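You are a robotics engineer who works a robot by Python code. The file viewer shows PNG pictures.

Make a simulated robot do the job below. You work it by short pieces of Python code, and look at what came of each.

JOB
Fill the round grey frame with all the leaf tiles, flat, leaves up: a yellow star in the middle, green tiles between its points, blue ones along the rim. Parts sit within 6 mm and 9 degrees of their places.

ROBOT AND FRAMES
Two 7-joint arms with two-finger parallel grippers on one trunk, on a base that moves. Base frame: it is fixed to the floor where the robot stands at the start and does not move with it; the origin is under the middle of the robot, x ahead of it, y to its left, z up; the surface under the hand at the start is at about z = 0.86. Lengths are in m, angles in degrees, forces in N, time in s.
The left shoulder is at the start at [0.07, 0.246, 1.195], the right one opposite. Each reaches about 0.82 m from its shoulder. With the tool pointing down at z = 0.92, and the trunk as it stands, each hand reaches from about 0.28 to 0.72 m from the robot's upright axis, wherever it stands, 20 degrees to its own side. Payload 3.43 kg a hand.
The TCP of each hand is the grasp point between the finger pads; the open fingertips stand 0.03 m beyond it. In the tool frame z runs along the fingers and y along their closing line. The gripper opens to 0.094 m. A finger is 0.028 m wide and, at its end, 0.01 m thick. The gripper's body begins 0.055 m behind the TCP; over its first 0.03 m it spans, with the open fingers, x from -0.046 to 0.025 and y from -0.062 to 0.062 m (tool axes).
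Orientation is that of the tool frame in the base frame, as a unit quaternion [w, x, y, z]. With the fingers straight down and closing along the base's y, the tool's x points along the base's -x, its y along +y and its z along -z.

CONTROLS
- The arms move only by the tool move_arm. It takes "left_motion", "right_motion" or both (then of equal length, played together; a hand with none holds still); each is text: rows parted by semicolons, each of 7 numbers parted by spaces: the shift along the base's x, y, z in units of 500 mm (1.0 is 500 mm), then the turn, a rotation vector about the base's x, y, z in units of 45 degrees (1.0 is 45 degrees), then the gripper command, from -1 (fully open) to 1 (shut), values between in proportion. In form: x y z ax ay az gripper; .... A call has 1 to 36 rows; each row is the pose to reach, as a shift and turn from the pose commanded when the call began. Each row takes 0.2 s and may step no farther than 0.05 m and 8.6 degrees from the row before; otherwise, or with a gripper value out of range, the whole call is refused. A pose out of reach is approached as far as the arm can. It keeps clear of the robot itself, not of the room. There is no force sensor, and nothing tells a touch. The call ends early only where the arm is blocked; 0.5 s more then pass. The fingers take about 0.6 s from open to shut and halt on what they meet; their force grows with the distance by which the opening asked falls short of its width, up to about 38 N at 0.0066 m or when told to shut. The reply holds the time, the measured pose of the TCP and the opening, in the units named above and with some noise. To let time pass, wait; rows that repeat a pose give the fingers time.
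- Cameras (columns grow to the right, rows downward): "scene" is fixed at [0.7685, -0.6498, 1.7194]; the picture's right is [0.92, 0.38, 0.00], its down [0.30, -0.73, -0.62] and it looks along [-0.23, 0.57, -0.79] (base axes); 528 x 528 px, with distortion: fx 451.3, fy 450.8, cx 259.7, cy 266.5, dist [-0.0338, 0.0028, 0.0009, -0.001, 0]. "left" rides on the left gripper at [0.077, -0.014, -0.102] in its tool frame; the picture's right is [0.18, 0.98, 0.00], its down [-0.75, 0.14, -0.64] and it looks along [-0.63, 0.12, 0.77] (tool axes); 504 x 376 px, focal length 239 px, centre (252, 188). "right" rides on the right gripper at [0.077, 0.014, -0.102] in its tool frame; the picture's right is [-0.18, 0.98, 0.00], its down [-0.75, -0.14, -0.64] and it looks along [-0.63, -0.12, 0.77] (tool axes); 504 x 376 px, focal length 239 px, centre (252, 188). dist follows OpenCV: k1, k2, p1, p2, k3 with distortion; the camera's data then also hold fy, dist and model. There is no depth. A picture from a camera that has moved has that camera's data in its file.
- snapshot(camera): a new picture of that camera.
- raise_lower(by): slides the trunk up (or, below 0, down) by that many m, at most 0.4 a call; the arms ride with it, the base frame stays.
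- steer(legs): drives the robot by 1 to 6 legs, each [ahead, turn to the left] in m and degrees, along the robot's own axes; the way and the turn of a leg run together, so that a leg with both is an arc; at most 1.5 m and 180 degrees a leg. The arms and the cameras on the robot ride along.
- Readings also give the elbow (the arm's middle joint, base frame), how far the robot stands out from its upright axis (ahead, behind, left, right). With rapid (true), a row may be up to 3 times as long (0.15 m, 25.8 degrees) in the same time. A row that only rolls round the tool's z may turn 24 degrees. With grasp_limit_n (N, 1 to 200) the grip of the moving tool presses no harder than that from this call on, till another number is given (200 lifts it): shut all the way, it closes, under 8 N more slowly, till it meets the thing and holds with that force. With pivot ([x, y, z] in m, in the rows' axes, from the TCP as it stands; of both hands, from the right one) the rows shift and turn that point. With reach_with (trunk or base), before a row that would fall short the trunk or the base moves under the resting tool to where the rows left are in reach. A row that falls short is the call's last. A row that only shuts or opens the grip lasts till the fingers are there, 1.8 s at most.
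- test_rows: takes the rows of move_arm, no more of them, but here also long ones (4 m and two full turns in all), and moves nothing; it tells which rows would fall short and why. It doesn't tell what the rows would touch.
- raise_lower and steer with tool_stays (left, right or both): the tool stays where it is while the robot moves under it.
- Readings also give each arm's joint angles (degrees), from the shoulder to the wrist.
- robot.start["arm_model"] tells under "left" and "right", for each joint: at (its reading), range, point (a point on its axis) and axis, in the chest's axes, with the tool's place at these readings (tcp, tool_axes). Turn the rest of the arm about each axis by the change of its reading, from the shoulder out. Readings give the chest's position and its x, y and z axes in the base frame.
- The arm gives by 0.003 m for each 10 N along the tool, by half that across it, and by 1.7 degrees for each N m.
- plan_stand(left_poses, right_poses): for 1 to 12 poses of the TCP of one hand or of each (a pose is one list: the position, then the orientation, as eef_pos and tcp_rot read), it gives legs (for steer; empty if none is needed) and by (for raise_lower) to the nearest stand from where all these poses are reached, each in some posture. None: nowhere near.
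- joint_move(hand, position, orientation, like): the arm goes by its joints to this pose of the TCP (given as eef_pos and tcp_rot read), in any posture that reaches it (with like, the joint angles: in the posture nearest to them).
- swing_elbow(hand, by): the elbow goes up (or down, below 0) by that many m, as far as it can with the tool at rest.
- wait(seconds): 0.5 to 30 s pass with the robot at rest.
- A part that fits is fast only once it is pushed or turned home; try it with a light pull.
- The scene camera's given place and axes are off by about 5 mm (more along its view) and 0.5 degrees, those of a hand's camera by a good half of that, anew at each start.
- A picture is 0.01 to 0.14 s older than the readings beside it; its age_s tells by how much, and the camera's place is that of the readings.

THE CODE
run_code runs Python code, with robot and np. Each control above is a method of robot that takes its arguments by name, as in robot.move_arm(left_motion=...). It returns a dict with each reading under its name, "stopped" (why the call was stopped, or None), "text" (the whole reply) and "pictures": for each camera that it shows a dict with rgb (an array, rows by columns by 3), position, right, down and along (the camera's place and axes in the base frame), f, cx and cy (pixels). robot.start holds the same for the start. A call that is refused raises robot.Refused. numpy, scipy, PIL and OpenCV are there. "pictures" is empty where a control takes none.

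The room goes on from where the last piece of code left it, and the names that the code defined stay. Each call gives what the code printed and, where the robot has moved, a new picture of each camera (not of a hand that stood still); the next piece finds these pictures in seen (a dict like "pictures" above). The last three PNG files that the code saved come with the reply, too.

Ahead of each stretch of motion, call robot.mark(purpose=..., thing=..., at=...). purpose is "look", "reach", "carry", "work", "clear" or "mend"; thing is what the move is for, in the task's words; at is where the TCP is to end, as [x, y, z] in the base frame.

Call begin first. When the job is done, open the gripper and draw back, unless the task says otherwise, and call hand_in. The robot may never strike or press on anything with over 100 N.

Request:
begin()

```text
The code runs in /workdir/runs/start0.
time_s: 0.0
left_eef_pos: [0.5136, 0.1199, 1.112]
left_tcp_rot: [0.0, 0.001, 1.0, 0.0]
left_grip_width: 0.094
left_joint angles: [145.6, 13.3, 33.4, 93.1, -9.1, -77.6, 58.8]
left_elbow: [0.2535, 0.2991, 1.4158]
right_eef_pos: [0.3782, -0.1905, 1.1903]
right_tcp_rot: [0.0, 0.0, 1.0, 0.0]
right_grip_width: 0.094
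right_joint angles: [162.7, 46.3, 44.2, 120.3, -13.5, -101.3, 83.1]
right_elbow: [0.1527, -0.4407, 1.3917]
trunk travel left (down, up): [-0.775, 0.065]
robot x, y, heading: [-0.0002, -0.0017, 0.0]
stands out: [0.573, 0.272, 0.369, 0.518]
chest position: [0.0001, -0.0006, 1.1953]
chest axes: [[1.0, 0.0, -0.0001], [0.0, 1.0, 0.0001], [0.0001, -0.0001, 1.0]]
at 0 s; pictures: scene, right, left
```

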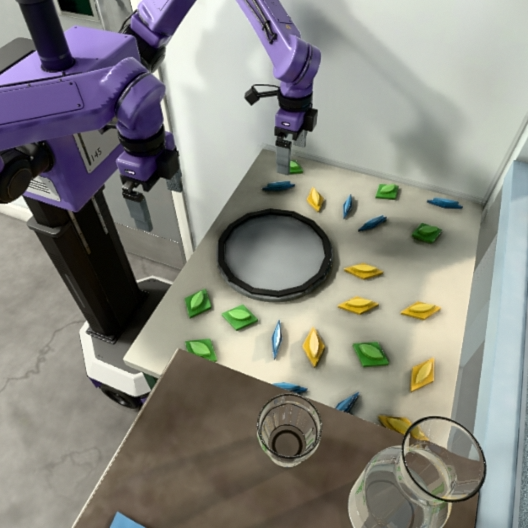

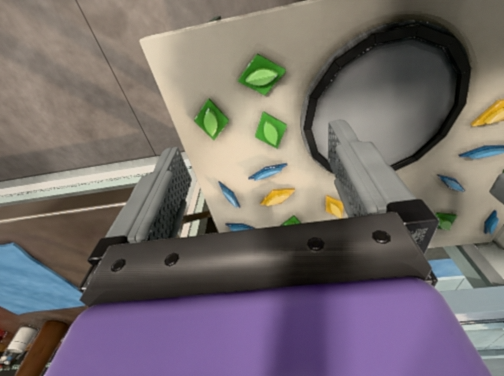

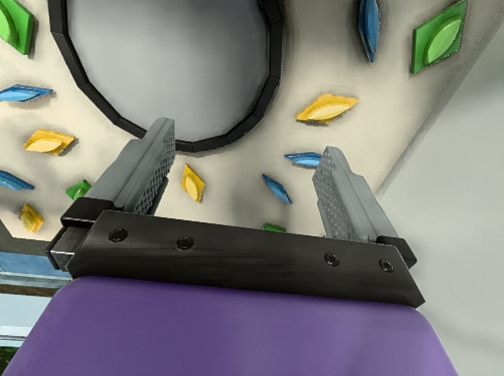

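```python
import os, json
from PIL import Image
print(robot.start.keys())
for k,v in robot.start.items():
    if k!='pictures': print(k, v)
for k,p in robot.start['pictures'].items():
    print(k, {a:b for a,b in p.items() if a!='rgb'})
print([m for m in dir(robot) if not m.startswith('_')])
p=robot.start['pictures']
Image.fromarray(p['scene']['rgb']).crop((150,120,510,480)).resize((1440,1440),Image.LANCZOS).save('a.png')
Image.fromarray(p['right']['rgb']).resize((1512,1128),Image.LANCZOS).save('b.png')
Image.fromarray(p['left']['rgb']).resize((1512,1128),Image.LANCZOS).save('c.png')
```

```text
dict_keys(['stopped', 'text', 'time_s', 'left_eef_pos', 'left_tcp_rot', 'left_grip_width', 'left_joint angles', 'left_elbow', 'right_eef_pos', 'right_tcp_rot', 'right_grip_width', 'right_joint angles', 'right_elbow', 'trunk travel left (down, up)', 'robot x, y, heading', 'stands out', 'chest position', 'chest axes', 'pictures', 'arm_model'])
stopped None
text time_s: 0.0
left_eef_pos: [0.5136, 0.1199, 1.112]
left_tcp_rot: [0.0, 0.001, 1.0, 0.0]
left_grip_width: 0.094
left_joint angles: [145.6, 13.3, 33.4, 93.1, -9.1, -77.6, 58.8]
left_elbow: [0.2535, 0.2991, 1.4158]
right_eef_pos: [0.3782, -0.1905, 1.1903]
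right_tcp_rot: [0.0, 0.0, 1.0, 0.0]
right_grip_width: 0.094
right_joint angles: [162.7, 46.3, 44.2, 120.3, -13.5, -101.3, 83.1]
right_elbow: [0.1527, -0.4407, 1.3917]
trunk travel left (down, up): [-0.775, 0.065]
robot x, y, heading: [-0.0002, -0.0017, 0.0]
stands out: [0.573, 0.272, 0.369, 0.518]
chest position: [0.0001, -0.0006, 1.1953]
chest axes: [[1.0, 0.0, -0.0001], [0.0, 1.0, 0.0001], [0.0001, -0.0001, 1.0]]
time_s 0.0
left_eef_pos [0.5136, 0.1199, 1.112]
left_tcp_rot [0.0, 0.001, 1.0, 0.0]
left_grip_width 0.094
left_joint angles [145.6, 13.3, 33.4, 93.1, -9.1, -77.6, 58.8]
left_elbow [0.2535, 0.2991, 1.4158]
right_eef_pos [0.3782, -0.1905, 1.1903]
right_tcp_rot [0.0, 0.0, 1.0, 0.0]
right_grip_width 0.094
right_joint angles [162.7, 46.3, 44.2, 120.3, -13.5, -101.3, 83.1]
right_elbow [0.1527, -0.4407, 1.3917]
trunk travel left (down, up) [-0.775, 0.065]
robot x, y, heading [-0.0002, -0.0017, 0.0]
stands out [0.573, 0.272, 0.369, 0.518]
chest position [0.0001, -0.0006, 1.1953]
chest axes [[1.0, 0.0, -0.0001], [0.0, 1.0, 0.0001], [0.0001, -0.0001, 1.0]]
arm_model {'left': {'at': [145.57, 13.33, 33.42, 93.14, -9.12, -77.65, 58.85], 'range': [[-66.0, 170.0], [-23.0, 147.0], [-147.0, 147.0], [2.0, 144.0], [-164.0, 164.0], [-164.0, 164.0], [-172.0, 172.0]], 'point': [[0.0698, 0.1771, 0.0001], [0.0698, 0.2463, 0.0001], [0.1176, 0.2664, 0.0698], [0.2517, 0.2972, 0.2216], [0.3472, 0.2446, 0.2008], [0.513, 0.12, 0.1075], [0.513, 0.12, 0.0525]], 'axis': [[0.0, -1.0, 0.0001], [-0.8249, 0.0, 0.5652], [-0.55, -0.2306, -0.8027], [0.3455, 0.8122, -0.4701], [-0.7291, 0.5477, 0.4104], [-0.7412, -0.448, 0.5], [-0.0002, -0.0001, 1.0]], 'slides': [False, False, False, False, False, False, False], 'tcp': [0.5131, 0.12, -0.0825], 'tool_axes': [[-1.0, 0.0, -0.0002], [0.0, 1.0, 0.0001], [0.0002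, 0.0001, -1.0]]}, 'right': {'at': [162.66, 46.25, 44.21, 120.35, -13.55, -101.26, 83.08], 'range': [[-66.0, 170.0], [-23.0, 147.0], [-147.0, 147.0], [2.0, 144.0], [-164.0, 164.0], [-164.0, 164.0], [-172.0, 172.0]], 'point': [[0.0698, -0.177, 0.0001], [0.0698, -0.2462, 0.0001], [0.0877, -0.309, 0.0574], [0.1542, -0.4411, 0.1992], [0.2379, -0.3687, 0.2091], [0.378, -0.1911, 0.1857], [0.3781, -0.191, 0.1307]], 'axis': [[0.0, -1.0, 0.0001], [0.9546, 0.0, -0.2979], [0.206, -0.7223, 0.6602], [-0.5114, 0.4957, 0.7019], [0.6159, 0.7811, -0.1028], [0.8602, -0.1036, -0.4994], [0.001, 0.0005, -1.0]], 'slides': [False, False, False, False, False, False, False], 'tcp': [0.3782, -0.191, -0.0043], 'tool_axes': [[-1.0, -0.0004, -0.001], [-0.0004, 1.0, 0.0005], [0.001, 0.0005, -1.0]]}}
scene {'position': array([ 0.7685, -0.6498,  1.7194]), 'right': array([0.9245, 0.3811, 0.    ]), 'down': array([ 0.3   , -0.7278, -0.6167]), 'along': array([-0.235 ,  0.5702, -0.7872]), 'f': 451.3, 'cx': 259.7, 'cy': 266.5, 'fy': 450.8, 'dist': array([-0.0338,  0.0028,  0.0009, -0.001 ,  0.    ]), 'model': 'radial', 'age_s': 0.11}
right {'position': array([ 0.302 , -0.1759,  1.2915]), 'right': array([ 1.847e-01,  9.828e-01, -5.000e-04]), 'down': array([ 0.7529, -0.1411,  0.6428]), 'along': array([ 0.6317, -0.119 , -0.766 ]), 'f': 239.3, 'cx': 252.0, 'cy': 188.0, 'age_s': 0.1}
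left {'position': array([0.4361, 0.1046, 1.2139]), 'right': array([-1.838e-01,  9.830e-01, -9.000e-04]), 'down': array([0.754 , 0.1415, 0.6414]), 'along': array([ 0.6306,  0.1171, -0.7672]), 'f': 239.3, 'cx': 252.0, 'cy': 188.0, 'age_s': 0.113}
['Refused', 'start']
at 0 s; pictures: a.png, b.png, c.png
```

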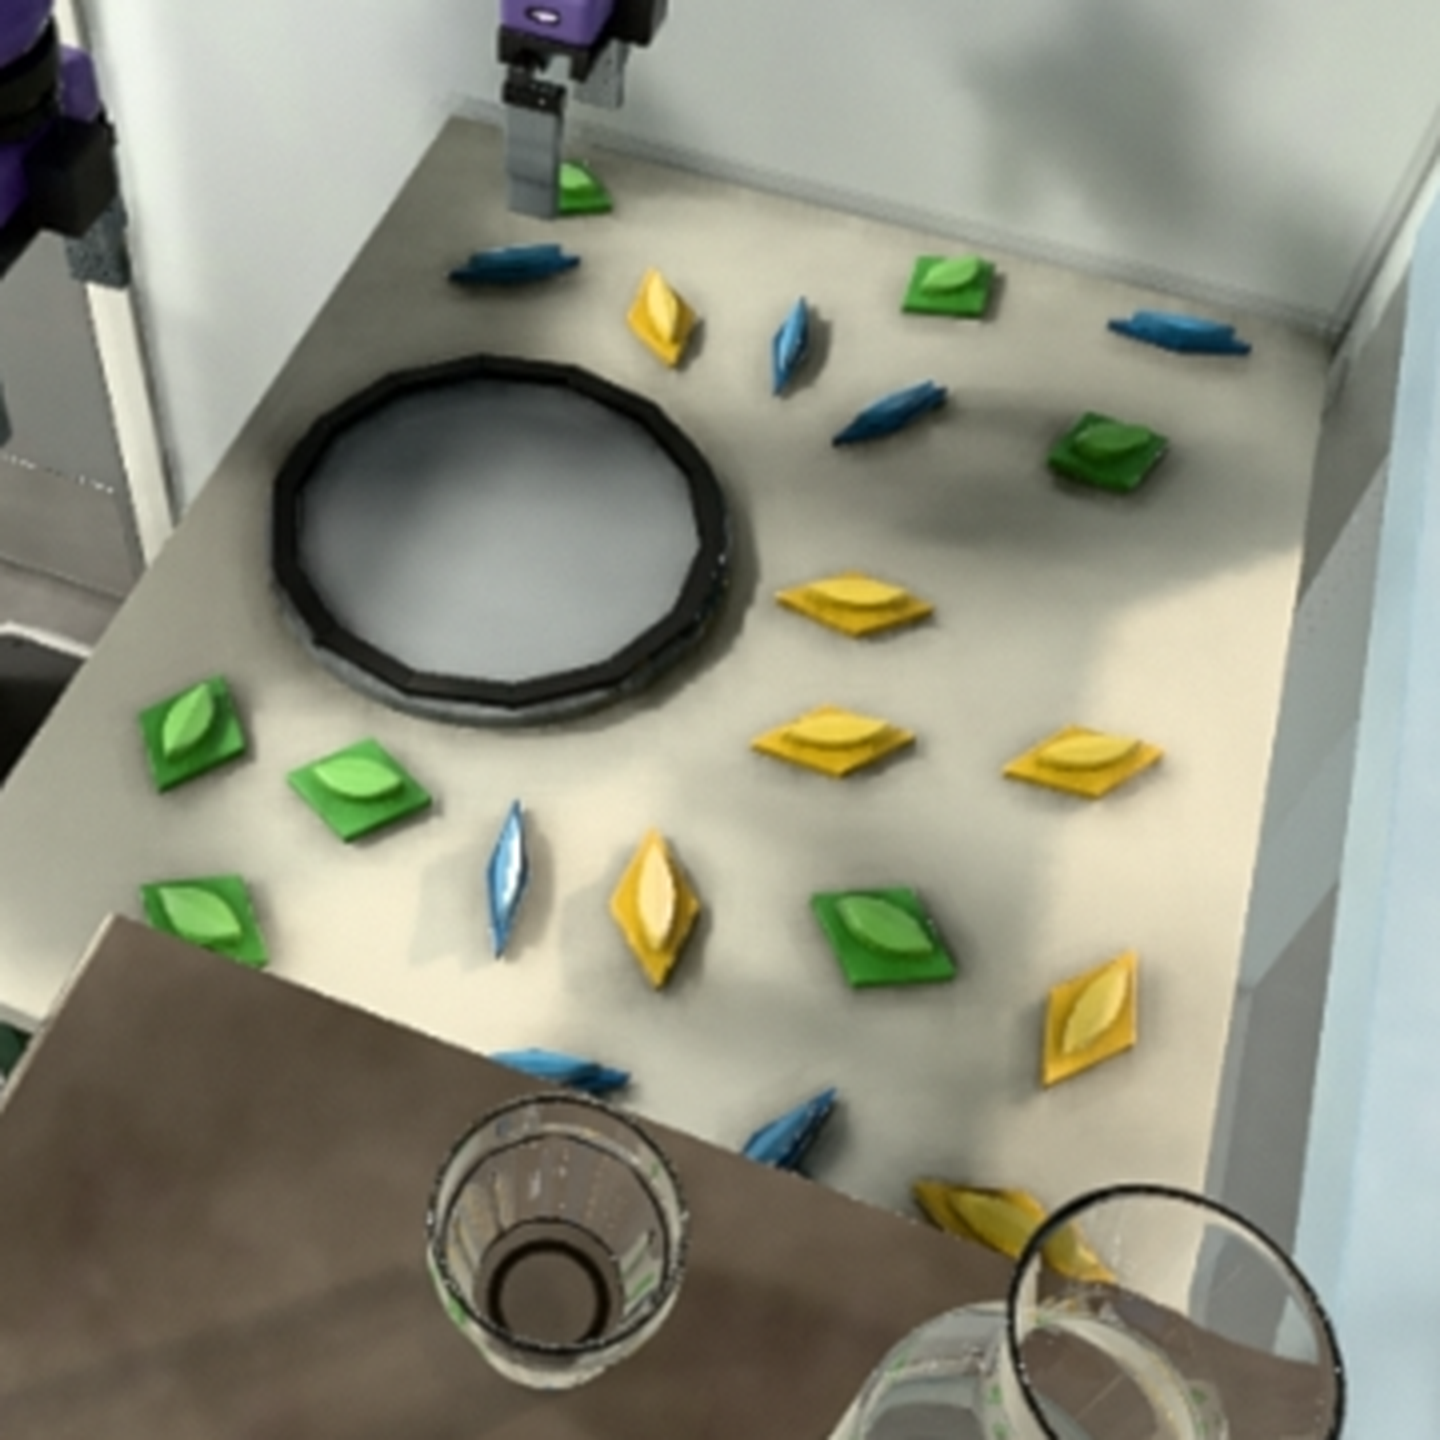

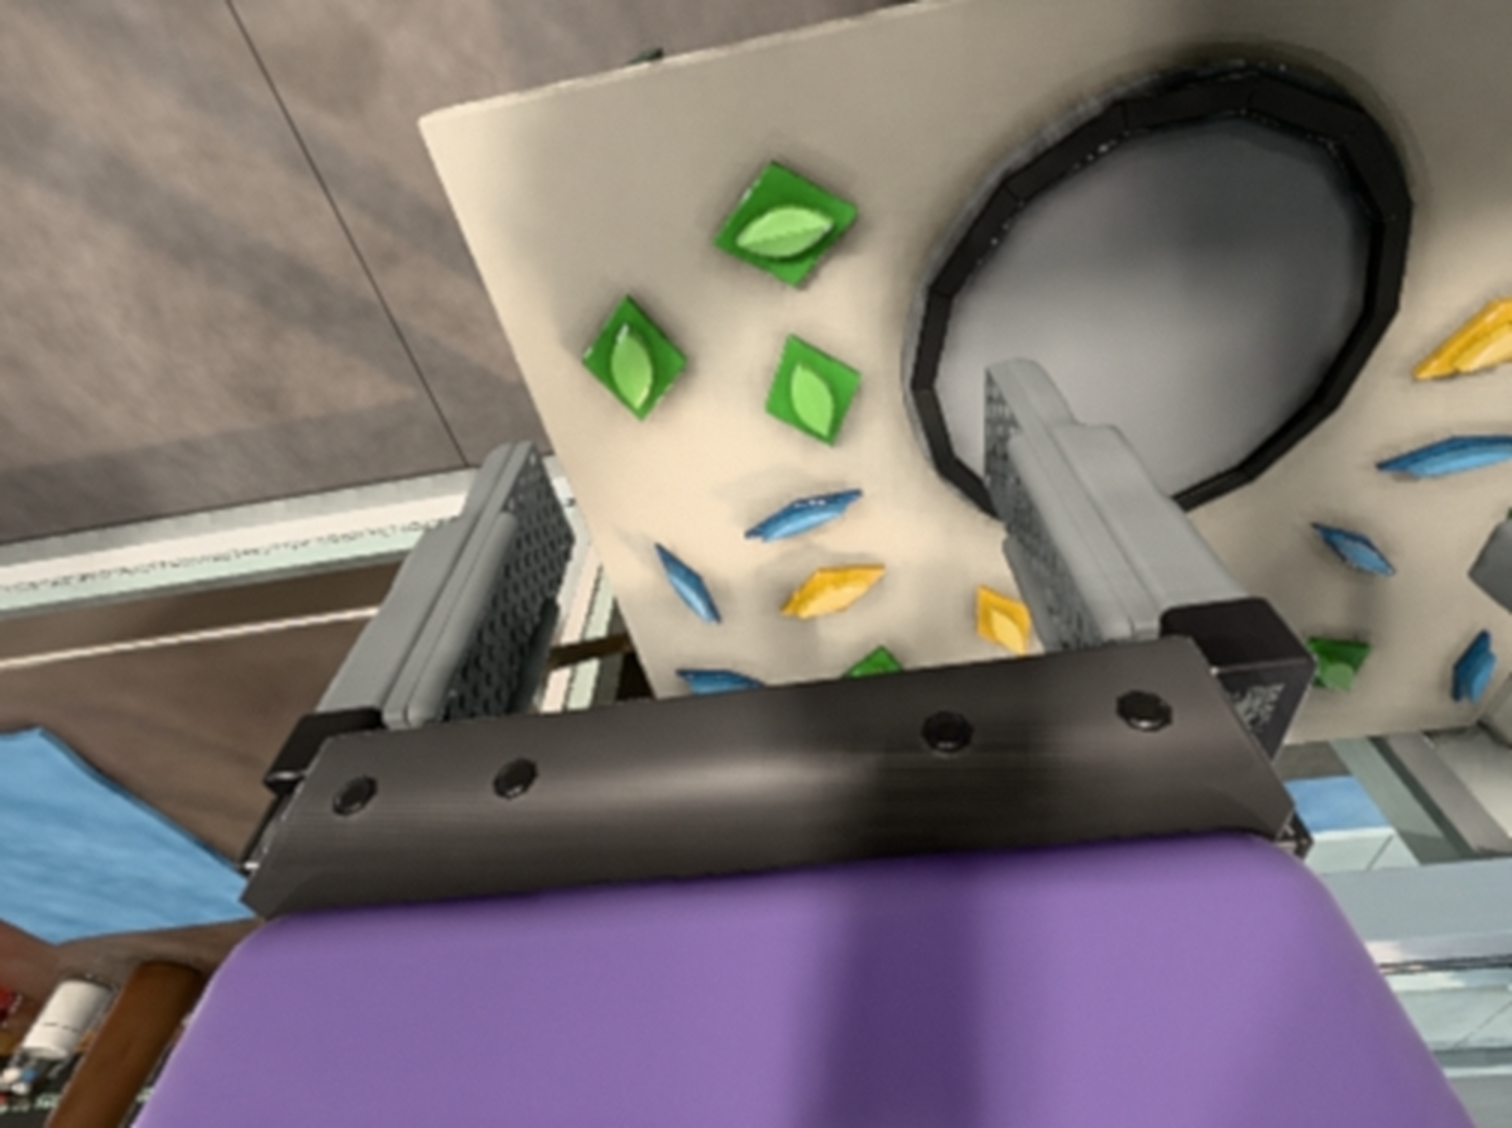

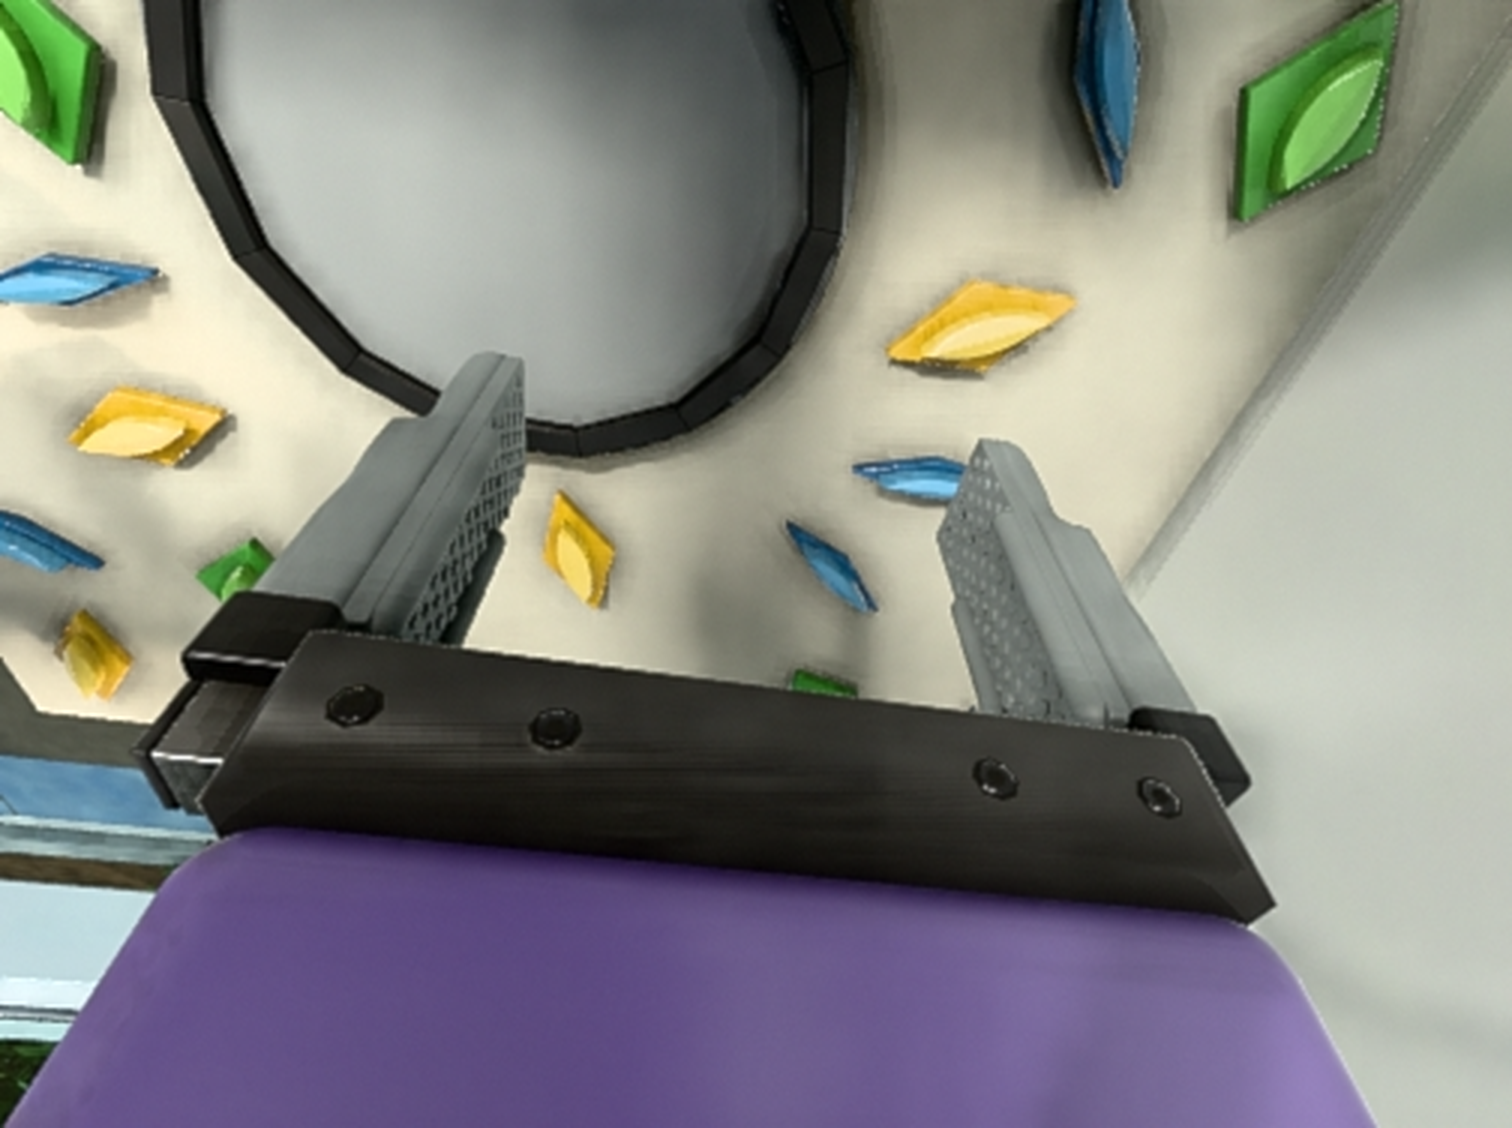

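```python
import cv2, time
from scipy.spatial.transform import Rotation as Rot
from scipy.optimize import least_squares
r=robot.snapshot(camera='scene'); print(r.keys(), r['text'][:300])
def avg_snap(cam,n=6):
    ims=[];ps=[]
    for i in range(n):
        r=robot.snapshot(camera=cam); p=r['pictures'][cam]; ims.append(p['rgb'].astype(np.float32)); ps.append(p)
    q=dict(ps[-1]); q['rgb']=np.mean(ims,0)
    for k in ['position','right','down','along']: q[k]=np.mean([p[k] for p in ps],0)
    q['std']=np.std(ims,0).mean(); q['pstd']=np.std([p['position'] for p in ps],0)
    return q
S0={c:avg_snap(c) for c in ['scene','left','right']}
for c in S0: print(c,S0[c]['std'],S0[c]['pstd'],S0[c]['position'])
def proj(p,X):
    X=np.asarray(X,float); d=X-p['position']
    x=d@p['right']; y=d@p['down']; z=d@p['along']
    x=x/z;y=y/z
    if 'dist' in p:
        k1,k2,p1,p2,k3=p['dist']; r2=x*x+y*y; f=1+k1*r2+k2*r2*r2+k3*r2**3
        x,y=x*f+2*p1*x*y+p2*(r2+2*x*x), y*f+p1*(r2+2*y*y)+2*p2*x*y
    return np.stack([p['cx']+p['f']*x,p['cy']+p.get('fy',p['f'])*y],-1)
def ray(p,uv):
    uv=np.asarray(uv,float); x0=(uv[...,0]-p['cx'])/p['f']; y0=(uv[...,1]-p['cy'])/p.get('fy',p['f'])
    x,y=x0,y0
    if 'dist' in p:
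        k1,k2,p1,p2,k3=p['dist']
        for i in range(8):
            r2=x*x+y*y; f=1+k1*r2+k2*r2*r2+k3*r2**3
            x,y=(x0-2*p1*x*y-p2*(r2+2*x*x))/f,(y0-p1*(r2+2*y*y)-2*p2*x*y)/f
    return x[...,None]*p['right']+y[...,None]*p['down']+p['along']
def bp(p,uv,z):
    d=ray(p,uv); t=(z-p['position'][2])/d[...,2]
    return p['position']+d*t[...,None]
def ortho(p,z,x0,x1,y0,y1,res=0.0006,grid=0.05):
    # picture: up=+x, left=+y
    xs=np.arange(x1,x0,-res); ys=np.arange(y1,y0,-res)
    X,Y=np.meshgrid(xs,ys,indexing='ij'); P=np.stack([X,Y,np.full_like(X,z)],-1)
    uv=proj(p,P).astype(np.float32)
    im=cv2.remap(p['rgb'].astype(np.float32),uv[...,0],uv[...,1],cv2.INTER_CUBIC)
    im=np.clip(im,0,255).astype(np.uint8).copy()
    if grid:
        for x in np.arange(np.ceil(x0/grid)*grid,x1,grid):
            r=int(round((x1-x)/res)); im[r:r+1,::4]=(255,0,0); cv2.putText(im,'%.2f'%x,(2,r-2),0,0.45,(255,0,0),1)
        for y in np.arange(np.ceil(y0/grid)*grid,y1,grid):
            c=int(round((y1-y)/res)); im[::4,c:c+1]=(255,0,0); cv2.putText(im,'%.2f'%y,(c+2,12),0,0.45,(255,0,0),1)
    return im
for c in S0: Image.fromarray(ortho(S0[c],0.865,0.2,0.9,-0.45,0.5,0.0007)).save('o_%s.png'%c)
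```

```text
dict_keys(['stopped', 'text', 'taken', 'pictures']) taken
scene 0.67720956 [0. 0. 0.] [ 0.7685 -0.6498  1.7194]
left 3.6192226 [0.00000000e+00 1.38777878e-17 0.00000000e+00] [0.4361 0.1046 1.2139]
right 4.364211 [0.00000000e+00 2.77555756e-17 0.00000000e+00] [ 0.302  -0.1759  1.2915]
at 0 s; pictures: o_scene.png, o_left.png, o_right.png
```

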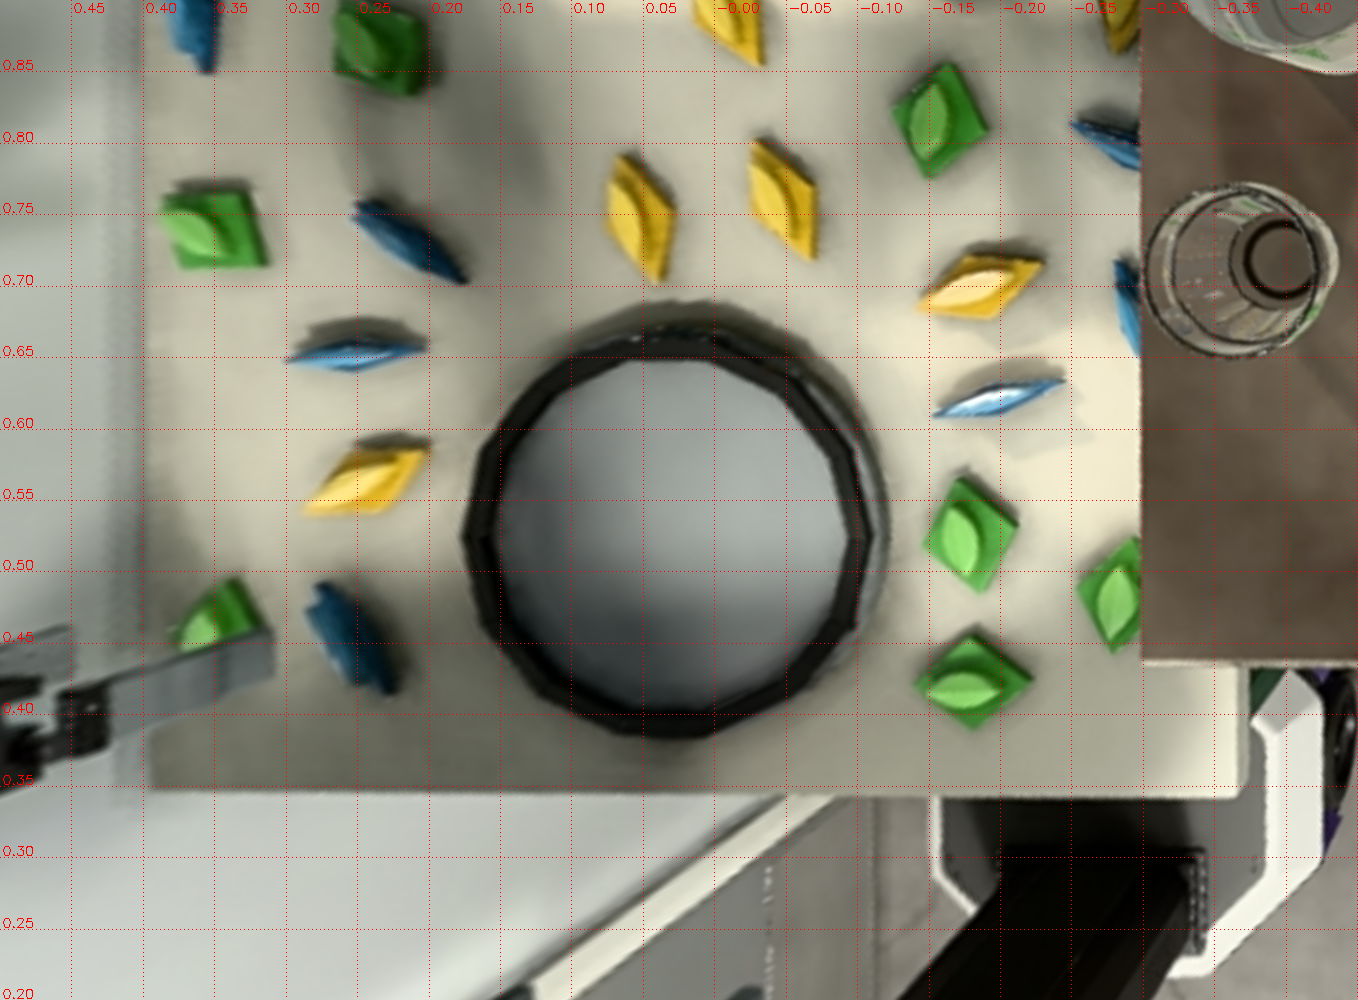

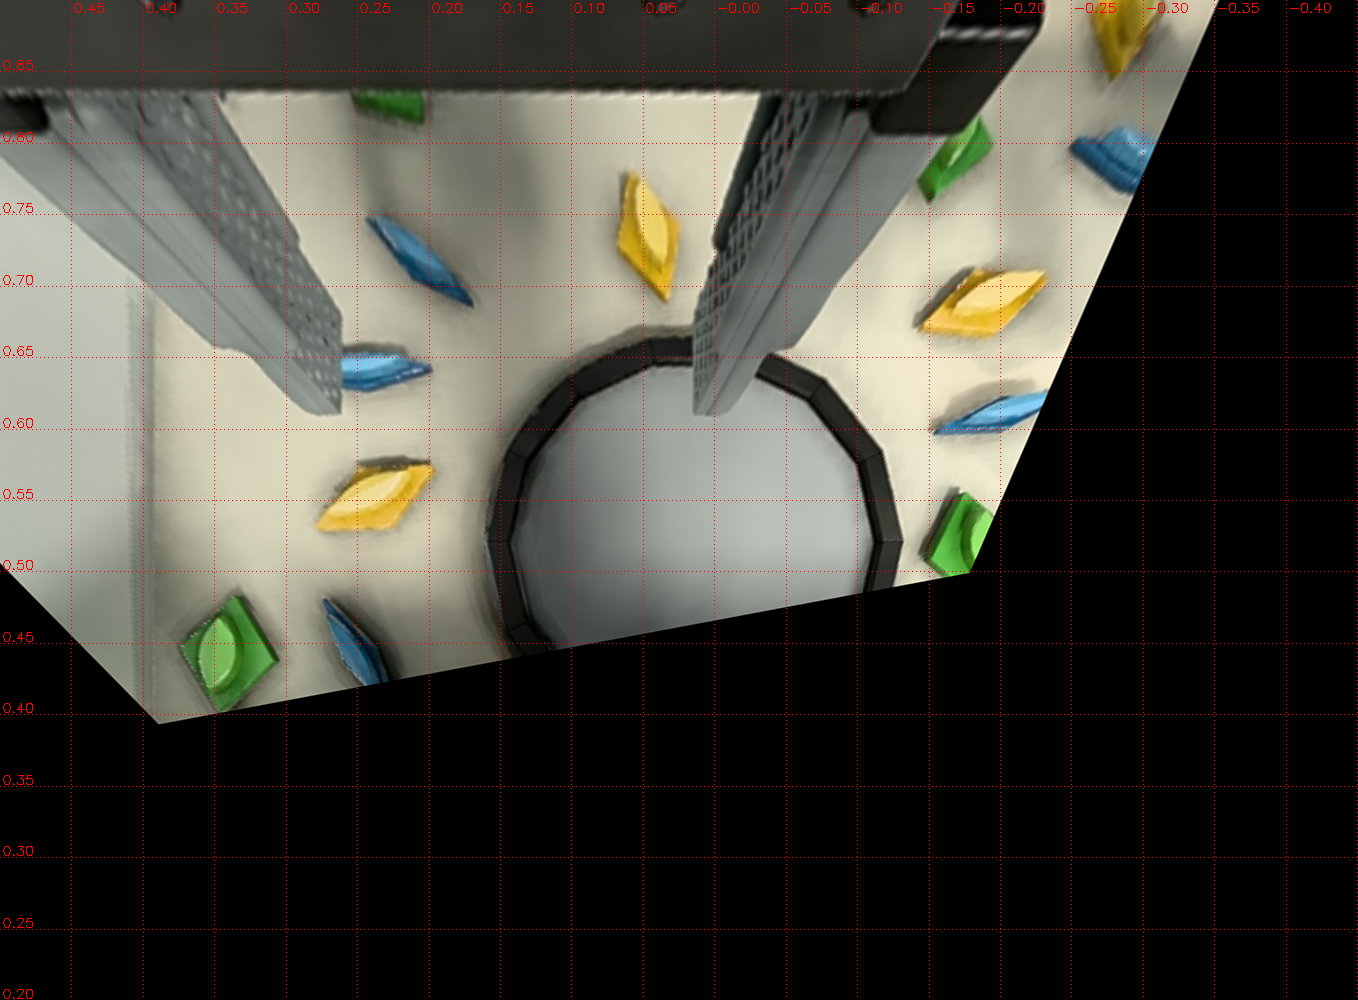

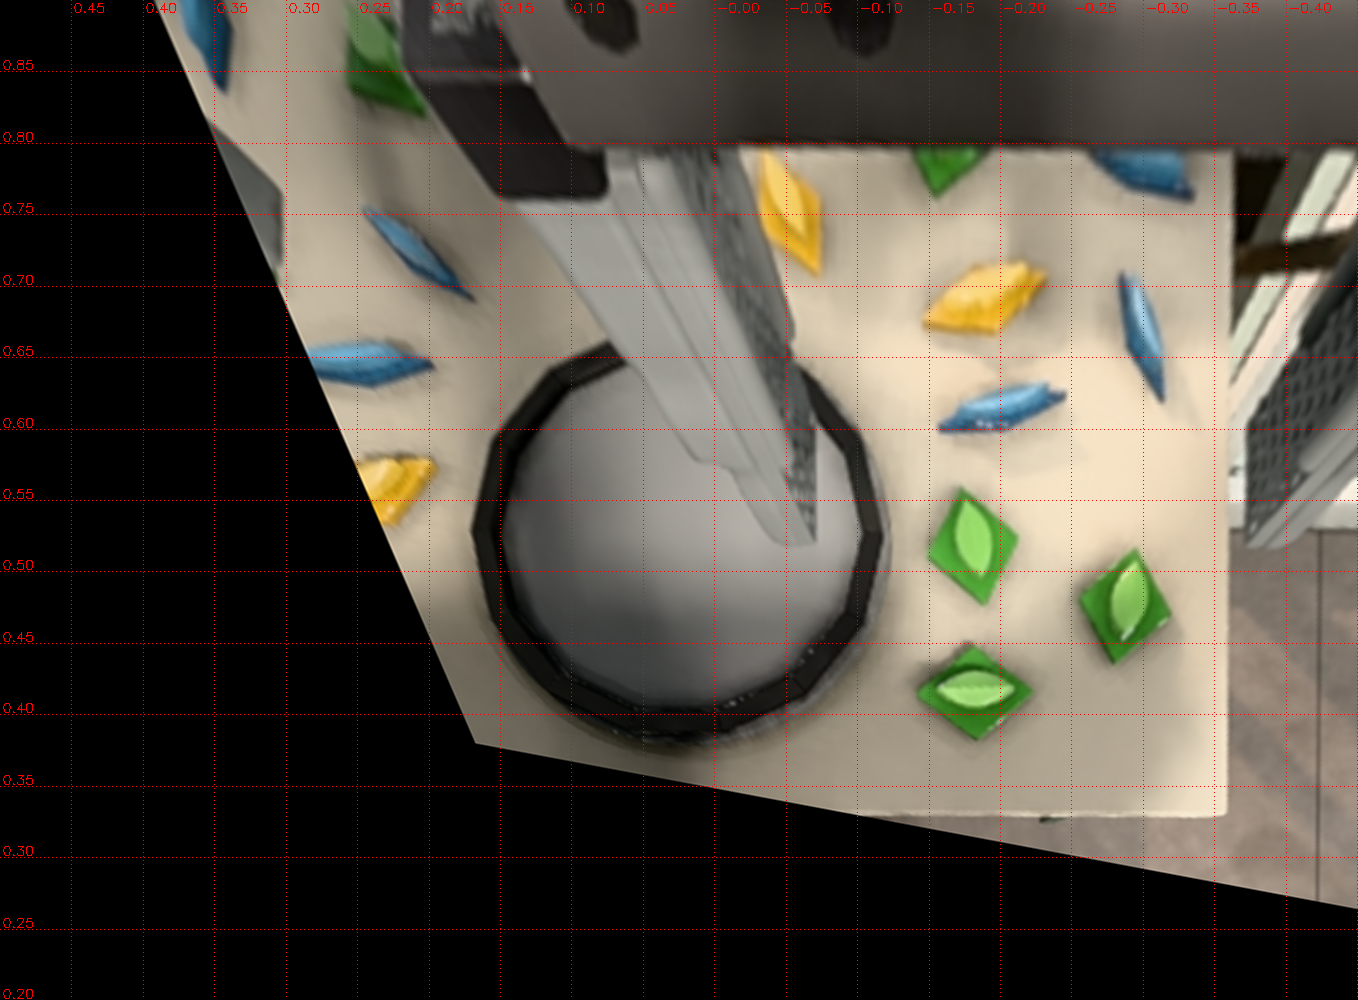

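```python
def tri(ps,uvs):
    A=np.zeros((3,3));b=np.zeros(3)
    for p,uv in zip(ps,uvs):
        d=ray(p,np.array(uv,float)); d/=np.linalg.norm(d); M=np.eye(3)-np.outer(d,d); A+=M;b+=M@p['position']
    X=np.linalg.solve(A,b); return X,[np.round(proj(p,X)-uv,1) for p,uv in zip(ps,uvs)]
print('cloth',tri([S0['scene'],S0['right']],[(115,513),(13,243)]))
print('table corner',tri([S0['scene'],S0['right']],[(123,360),(139.5,39.5)]))
def save(im,name,box=None,s=3):
    im=Image.fromarray(np.clip(im,0,255).astype(np.uint8))
    if box: im=im.crop(box)
    im.resize((int(im.width*s),int(im.height*s)),Image.LANCZOS).save(name)
save(S0['scene']['rgb'],'a.png',None,2.7)
save(255*(S0['scene']['rgb']/255)**0.6,'b.png',(40,230,240,430),6)
Image.fromarray(ortho(S0['scene'],0.865,0.3,1.05,-0.45,0.5,0.0007)).save('c.png')
r=robot.test_rows(right_motion='0.8 0 -0.6 0 0 0 -1'); print(r)
print(robot.plan_stand(right_poses=[[0.9,0,0.9,0,0,1,0],[0.42,-0.18,0.9,0,0,1,0]]))
print(robot.plan_stand(right_poses=[[0.9,0,0.9,0,0,1,0],[0.42,-0.18,0.9,0,0,1,0],[0.89,0.36,0.9,0,0,1,0]]))
```

```text
cloth (array([ 0.54805908, -0.62382462,  1.04685812]), [array([-0.6,  0.1]), array([0.6, 0.1])])
table corner (array([ 0.33380035, -0.36245017,  0.84682435]), [array([-1.3,  0.2]), array([1.7, 1.3])])
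{'stopped': None, 'text': 'right hand would fall short: row 1 (row 1: the arm is stretched; short by 0.107 m and 0.0 degrees; no clear posture reaches the last pose from here; it does with the base 0.2 m ahead and 0.0 to the left; with reach_with the robot looks for a place from which the rows are in reach)', 'right hand would fall short': 'row 1 (row 1: the arm is stretched; short by 0.107 m and 0.0 degrees; no clear posture reaches the last pose from here; it does with the base 0.2 m ahead and 0.0 to the left; with reach_with the robot looks for a place from which the rows are in reach)', 'pictures': {}}
{'stopped': None, 'text': 'legs: None\nby: None', 'legs': None, 'by': None, 'pictures': {}}
{'stopped': None, 'text': 'legs: None\nby: None', 'legs': None, 'by': None, 'pictures': {}}
at 0 s; pictures: scene, a.png, b.png, c.png
```

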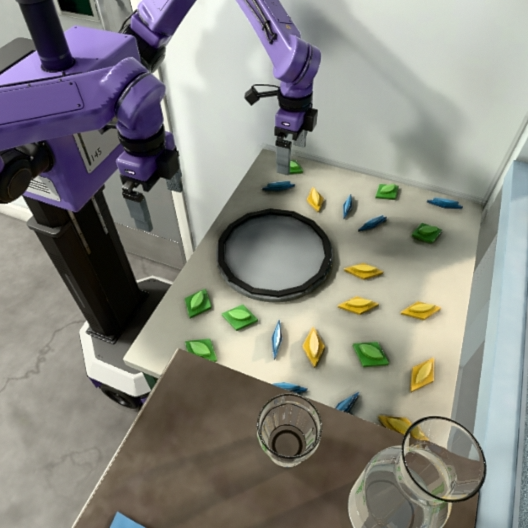

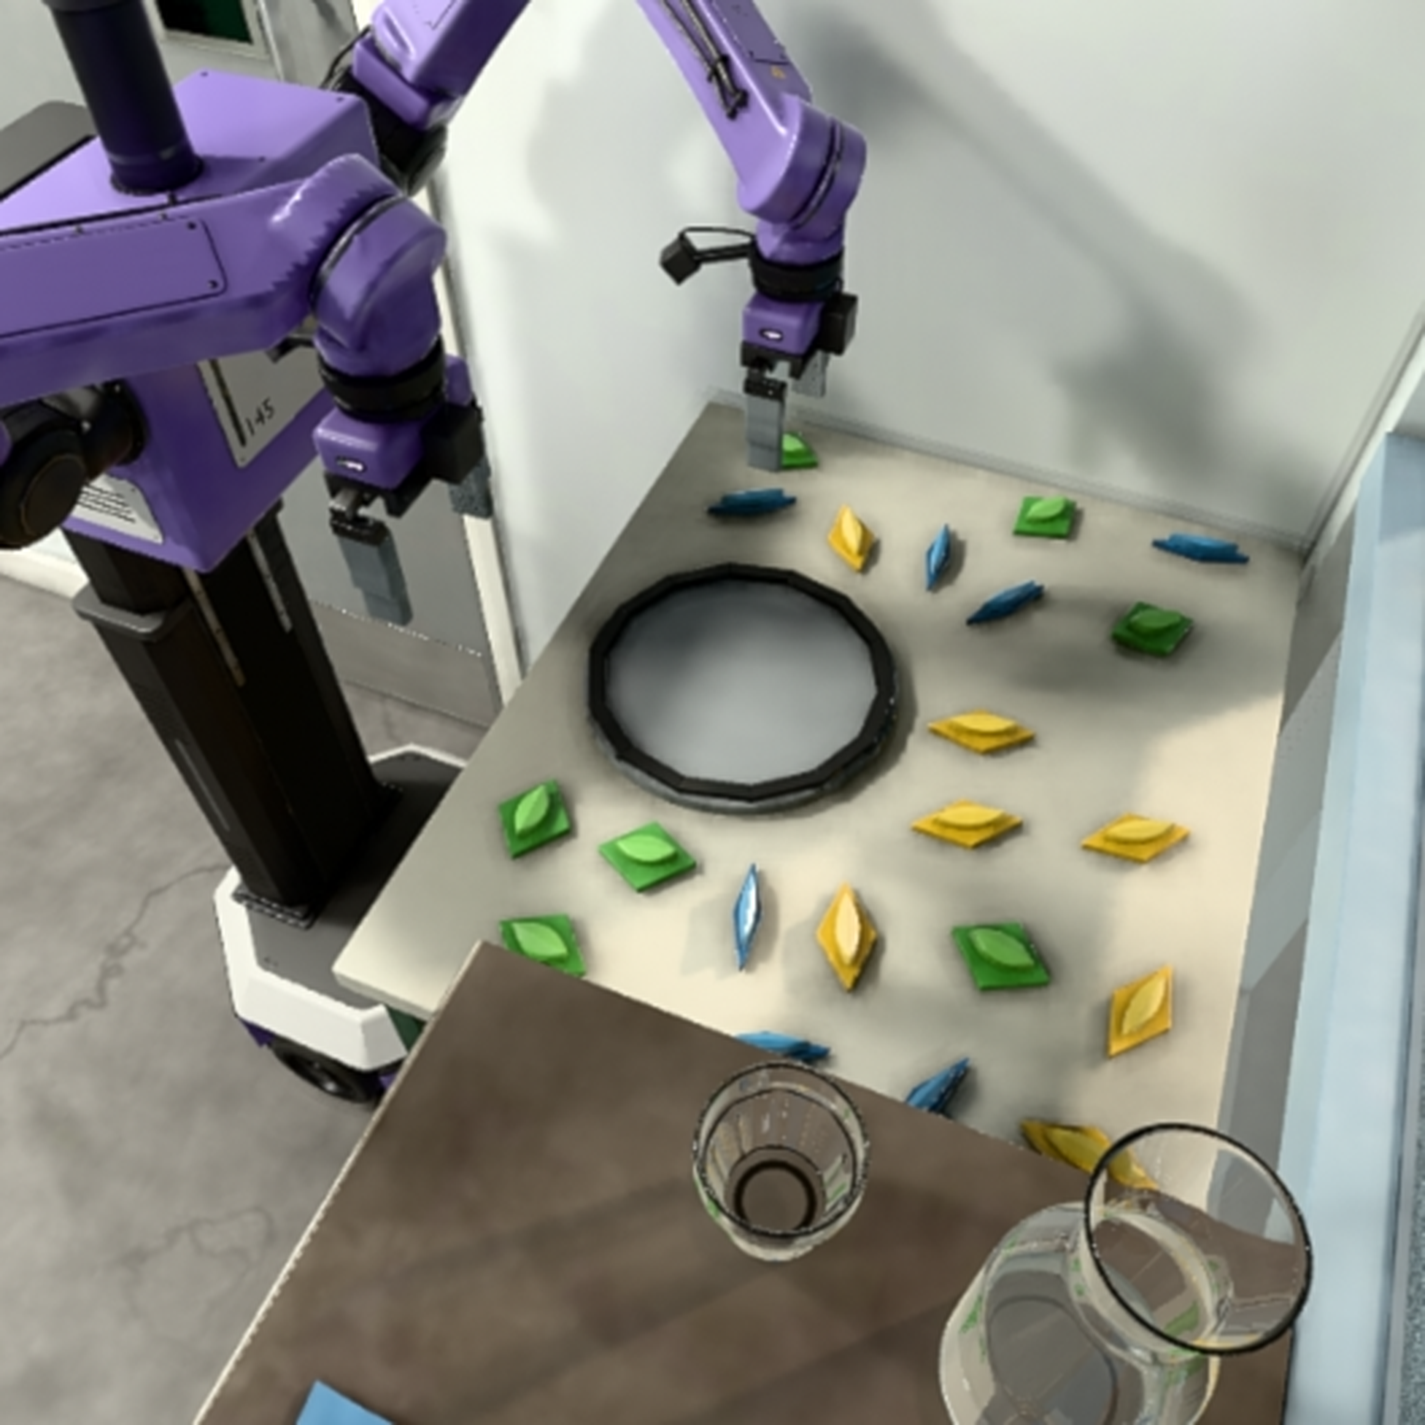

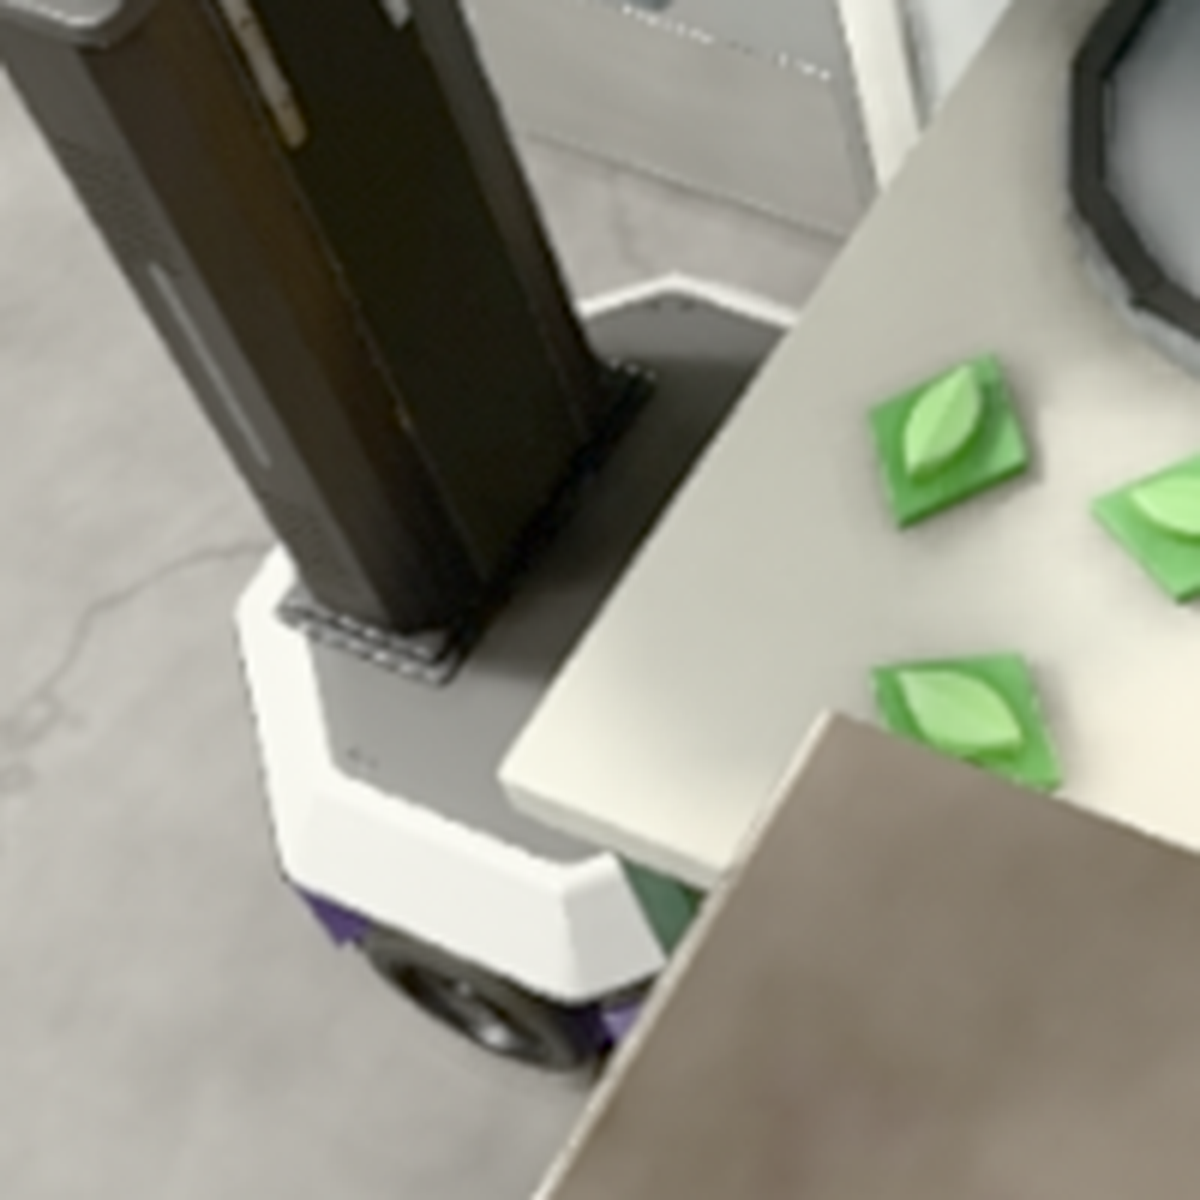

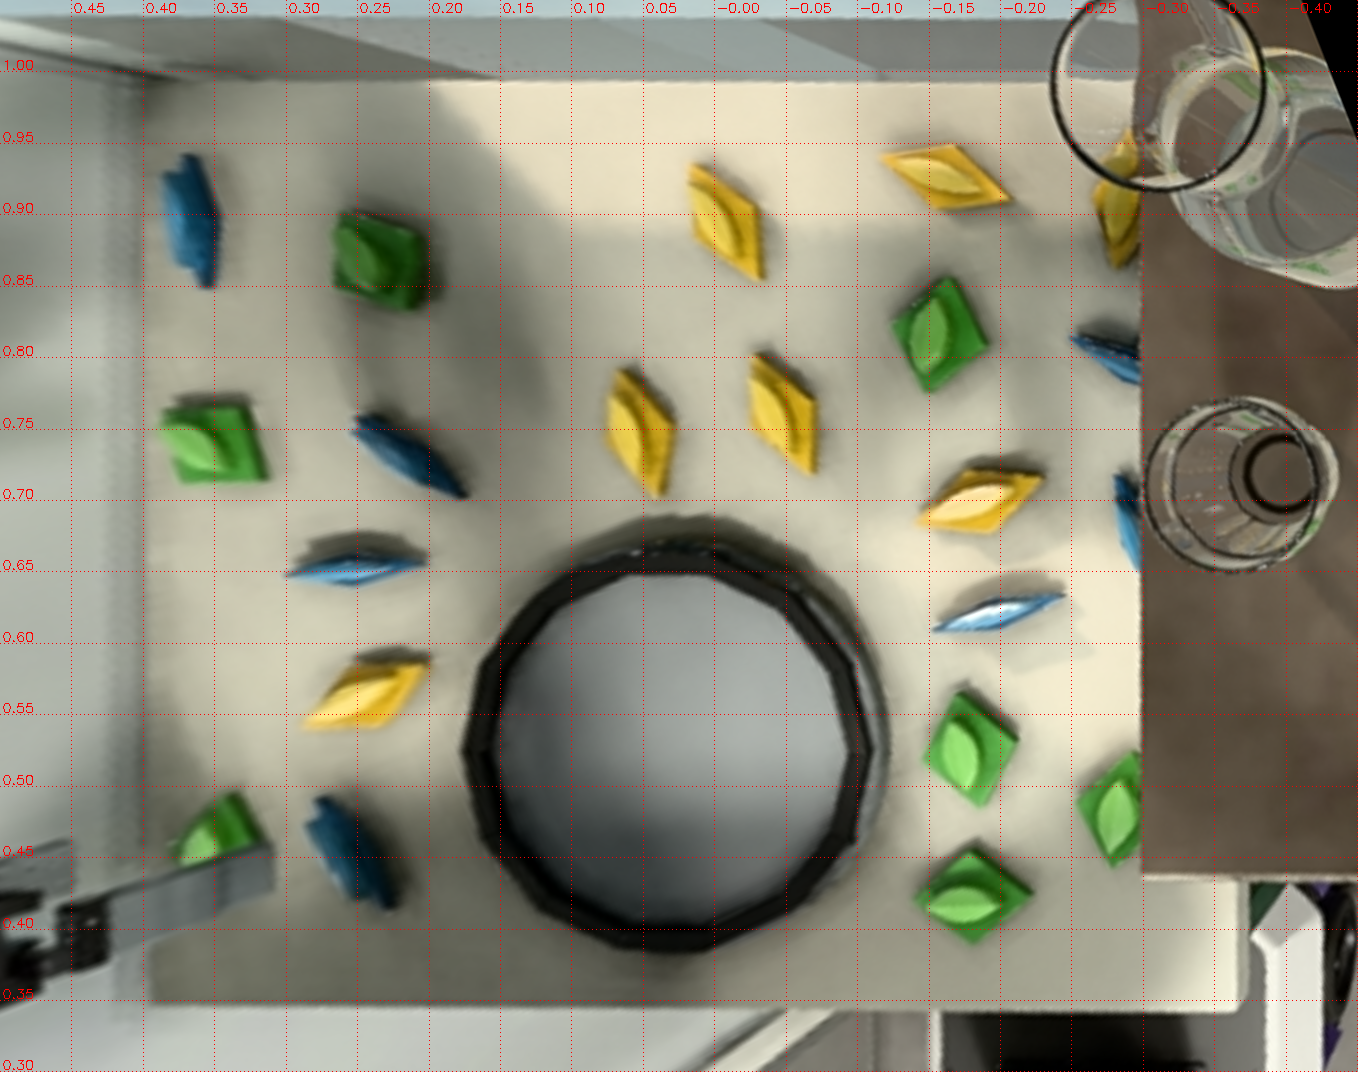

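```python
S0={c:avg_snap(c,16) for c in ['scene','left','right']}
def crop(p,u,v,h=40,s=6):
    im=np.clip(p['rgb'],0,255).astype(np.uint8)
    M=np.array([[s,0,(h-u)*s],[0,s,(h-v)*s]],np.float32)
    return cv2.warpAffine(im,M,(2*h*s,2*h*s),flags=cv2.INTER_CUBIC)
L,R_,SC=S0['left'],S0['right'],S0['scene']
row1=np.hstack([crop(L,440,40),crop(L,327,108),crop(L,368,35)])
row2=np.hstack([crop(L,45,140),crop(L,30,90),crop(R_,262,75)])
row3=np.hstack([crop(SC,360,305),crop(SC,370,353),crop(SC,444,203)])
Image.fromarray(np.vstack([row1,row2,row3])).save('a.png')
save(255*(SC['rgb']/255)**0.5,'b.png',(205,195,345,310),10)
save(255*(R_['rgb']/255)**0.5,'c.png',(290,0,490,190),7)
```

```text
at 0 s; pictures: a.png, b.png, c.png
```

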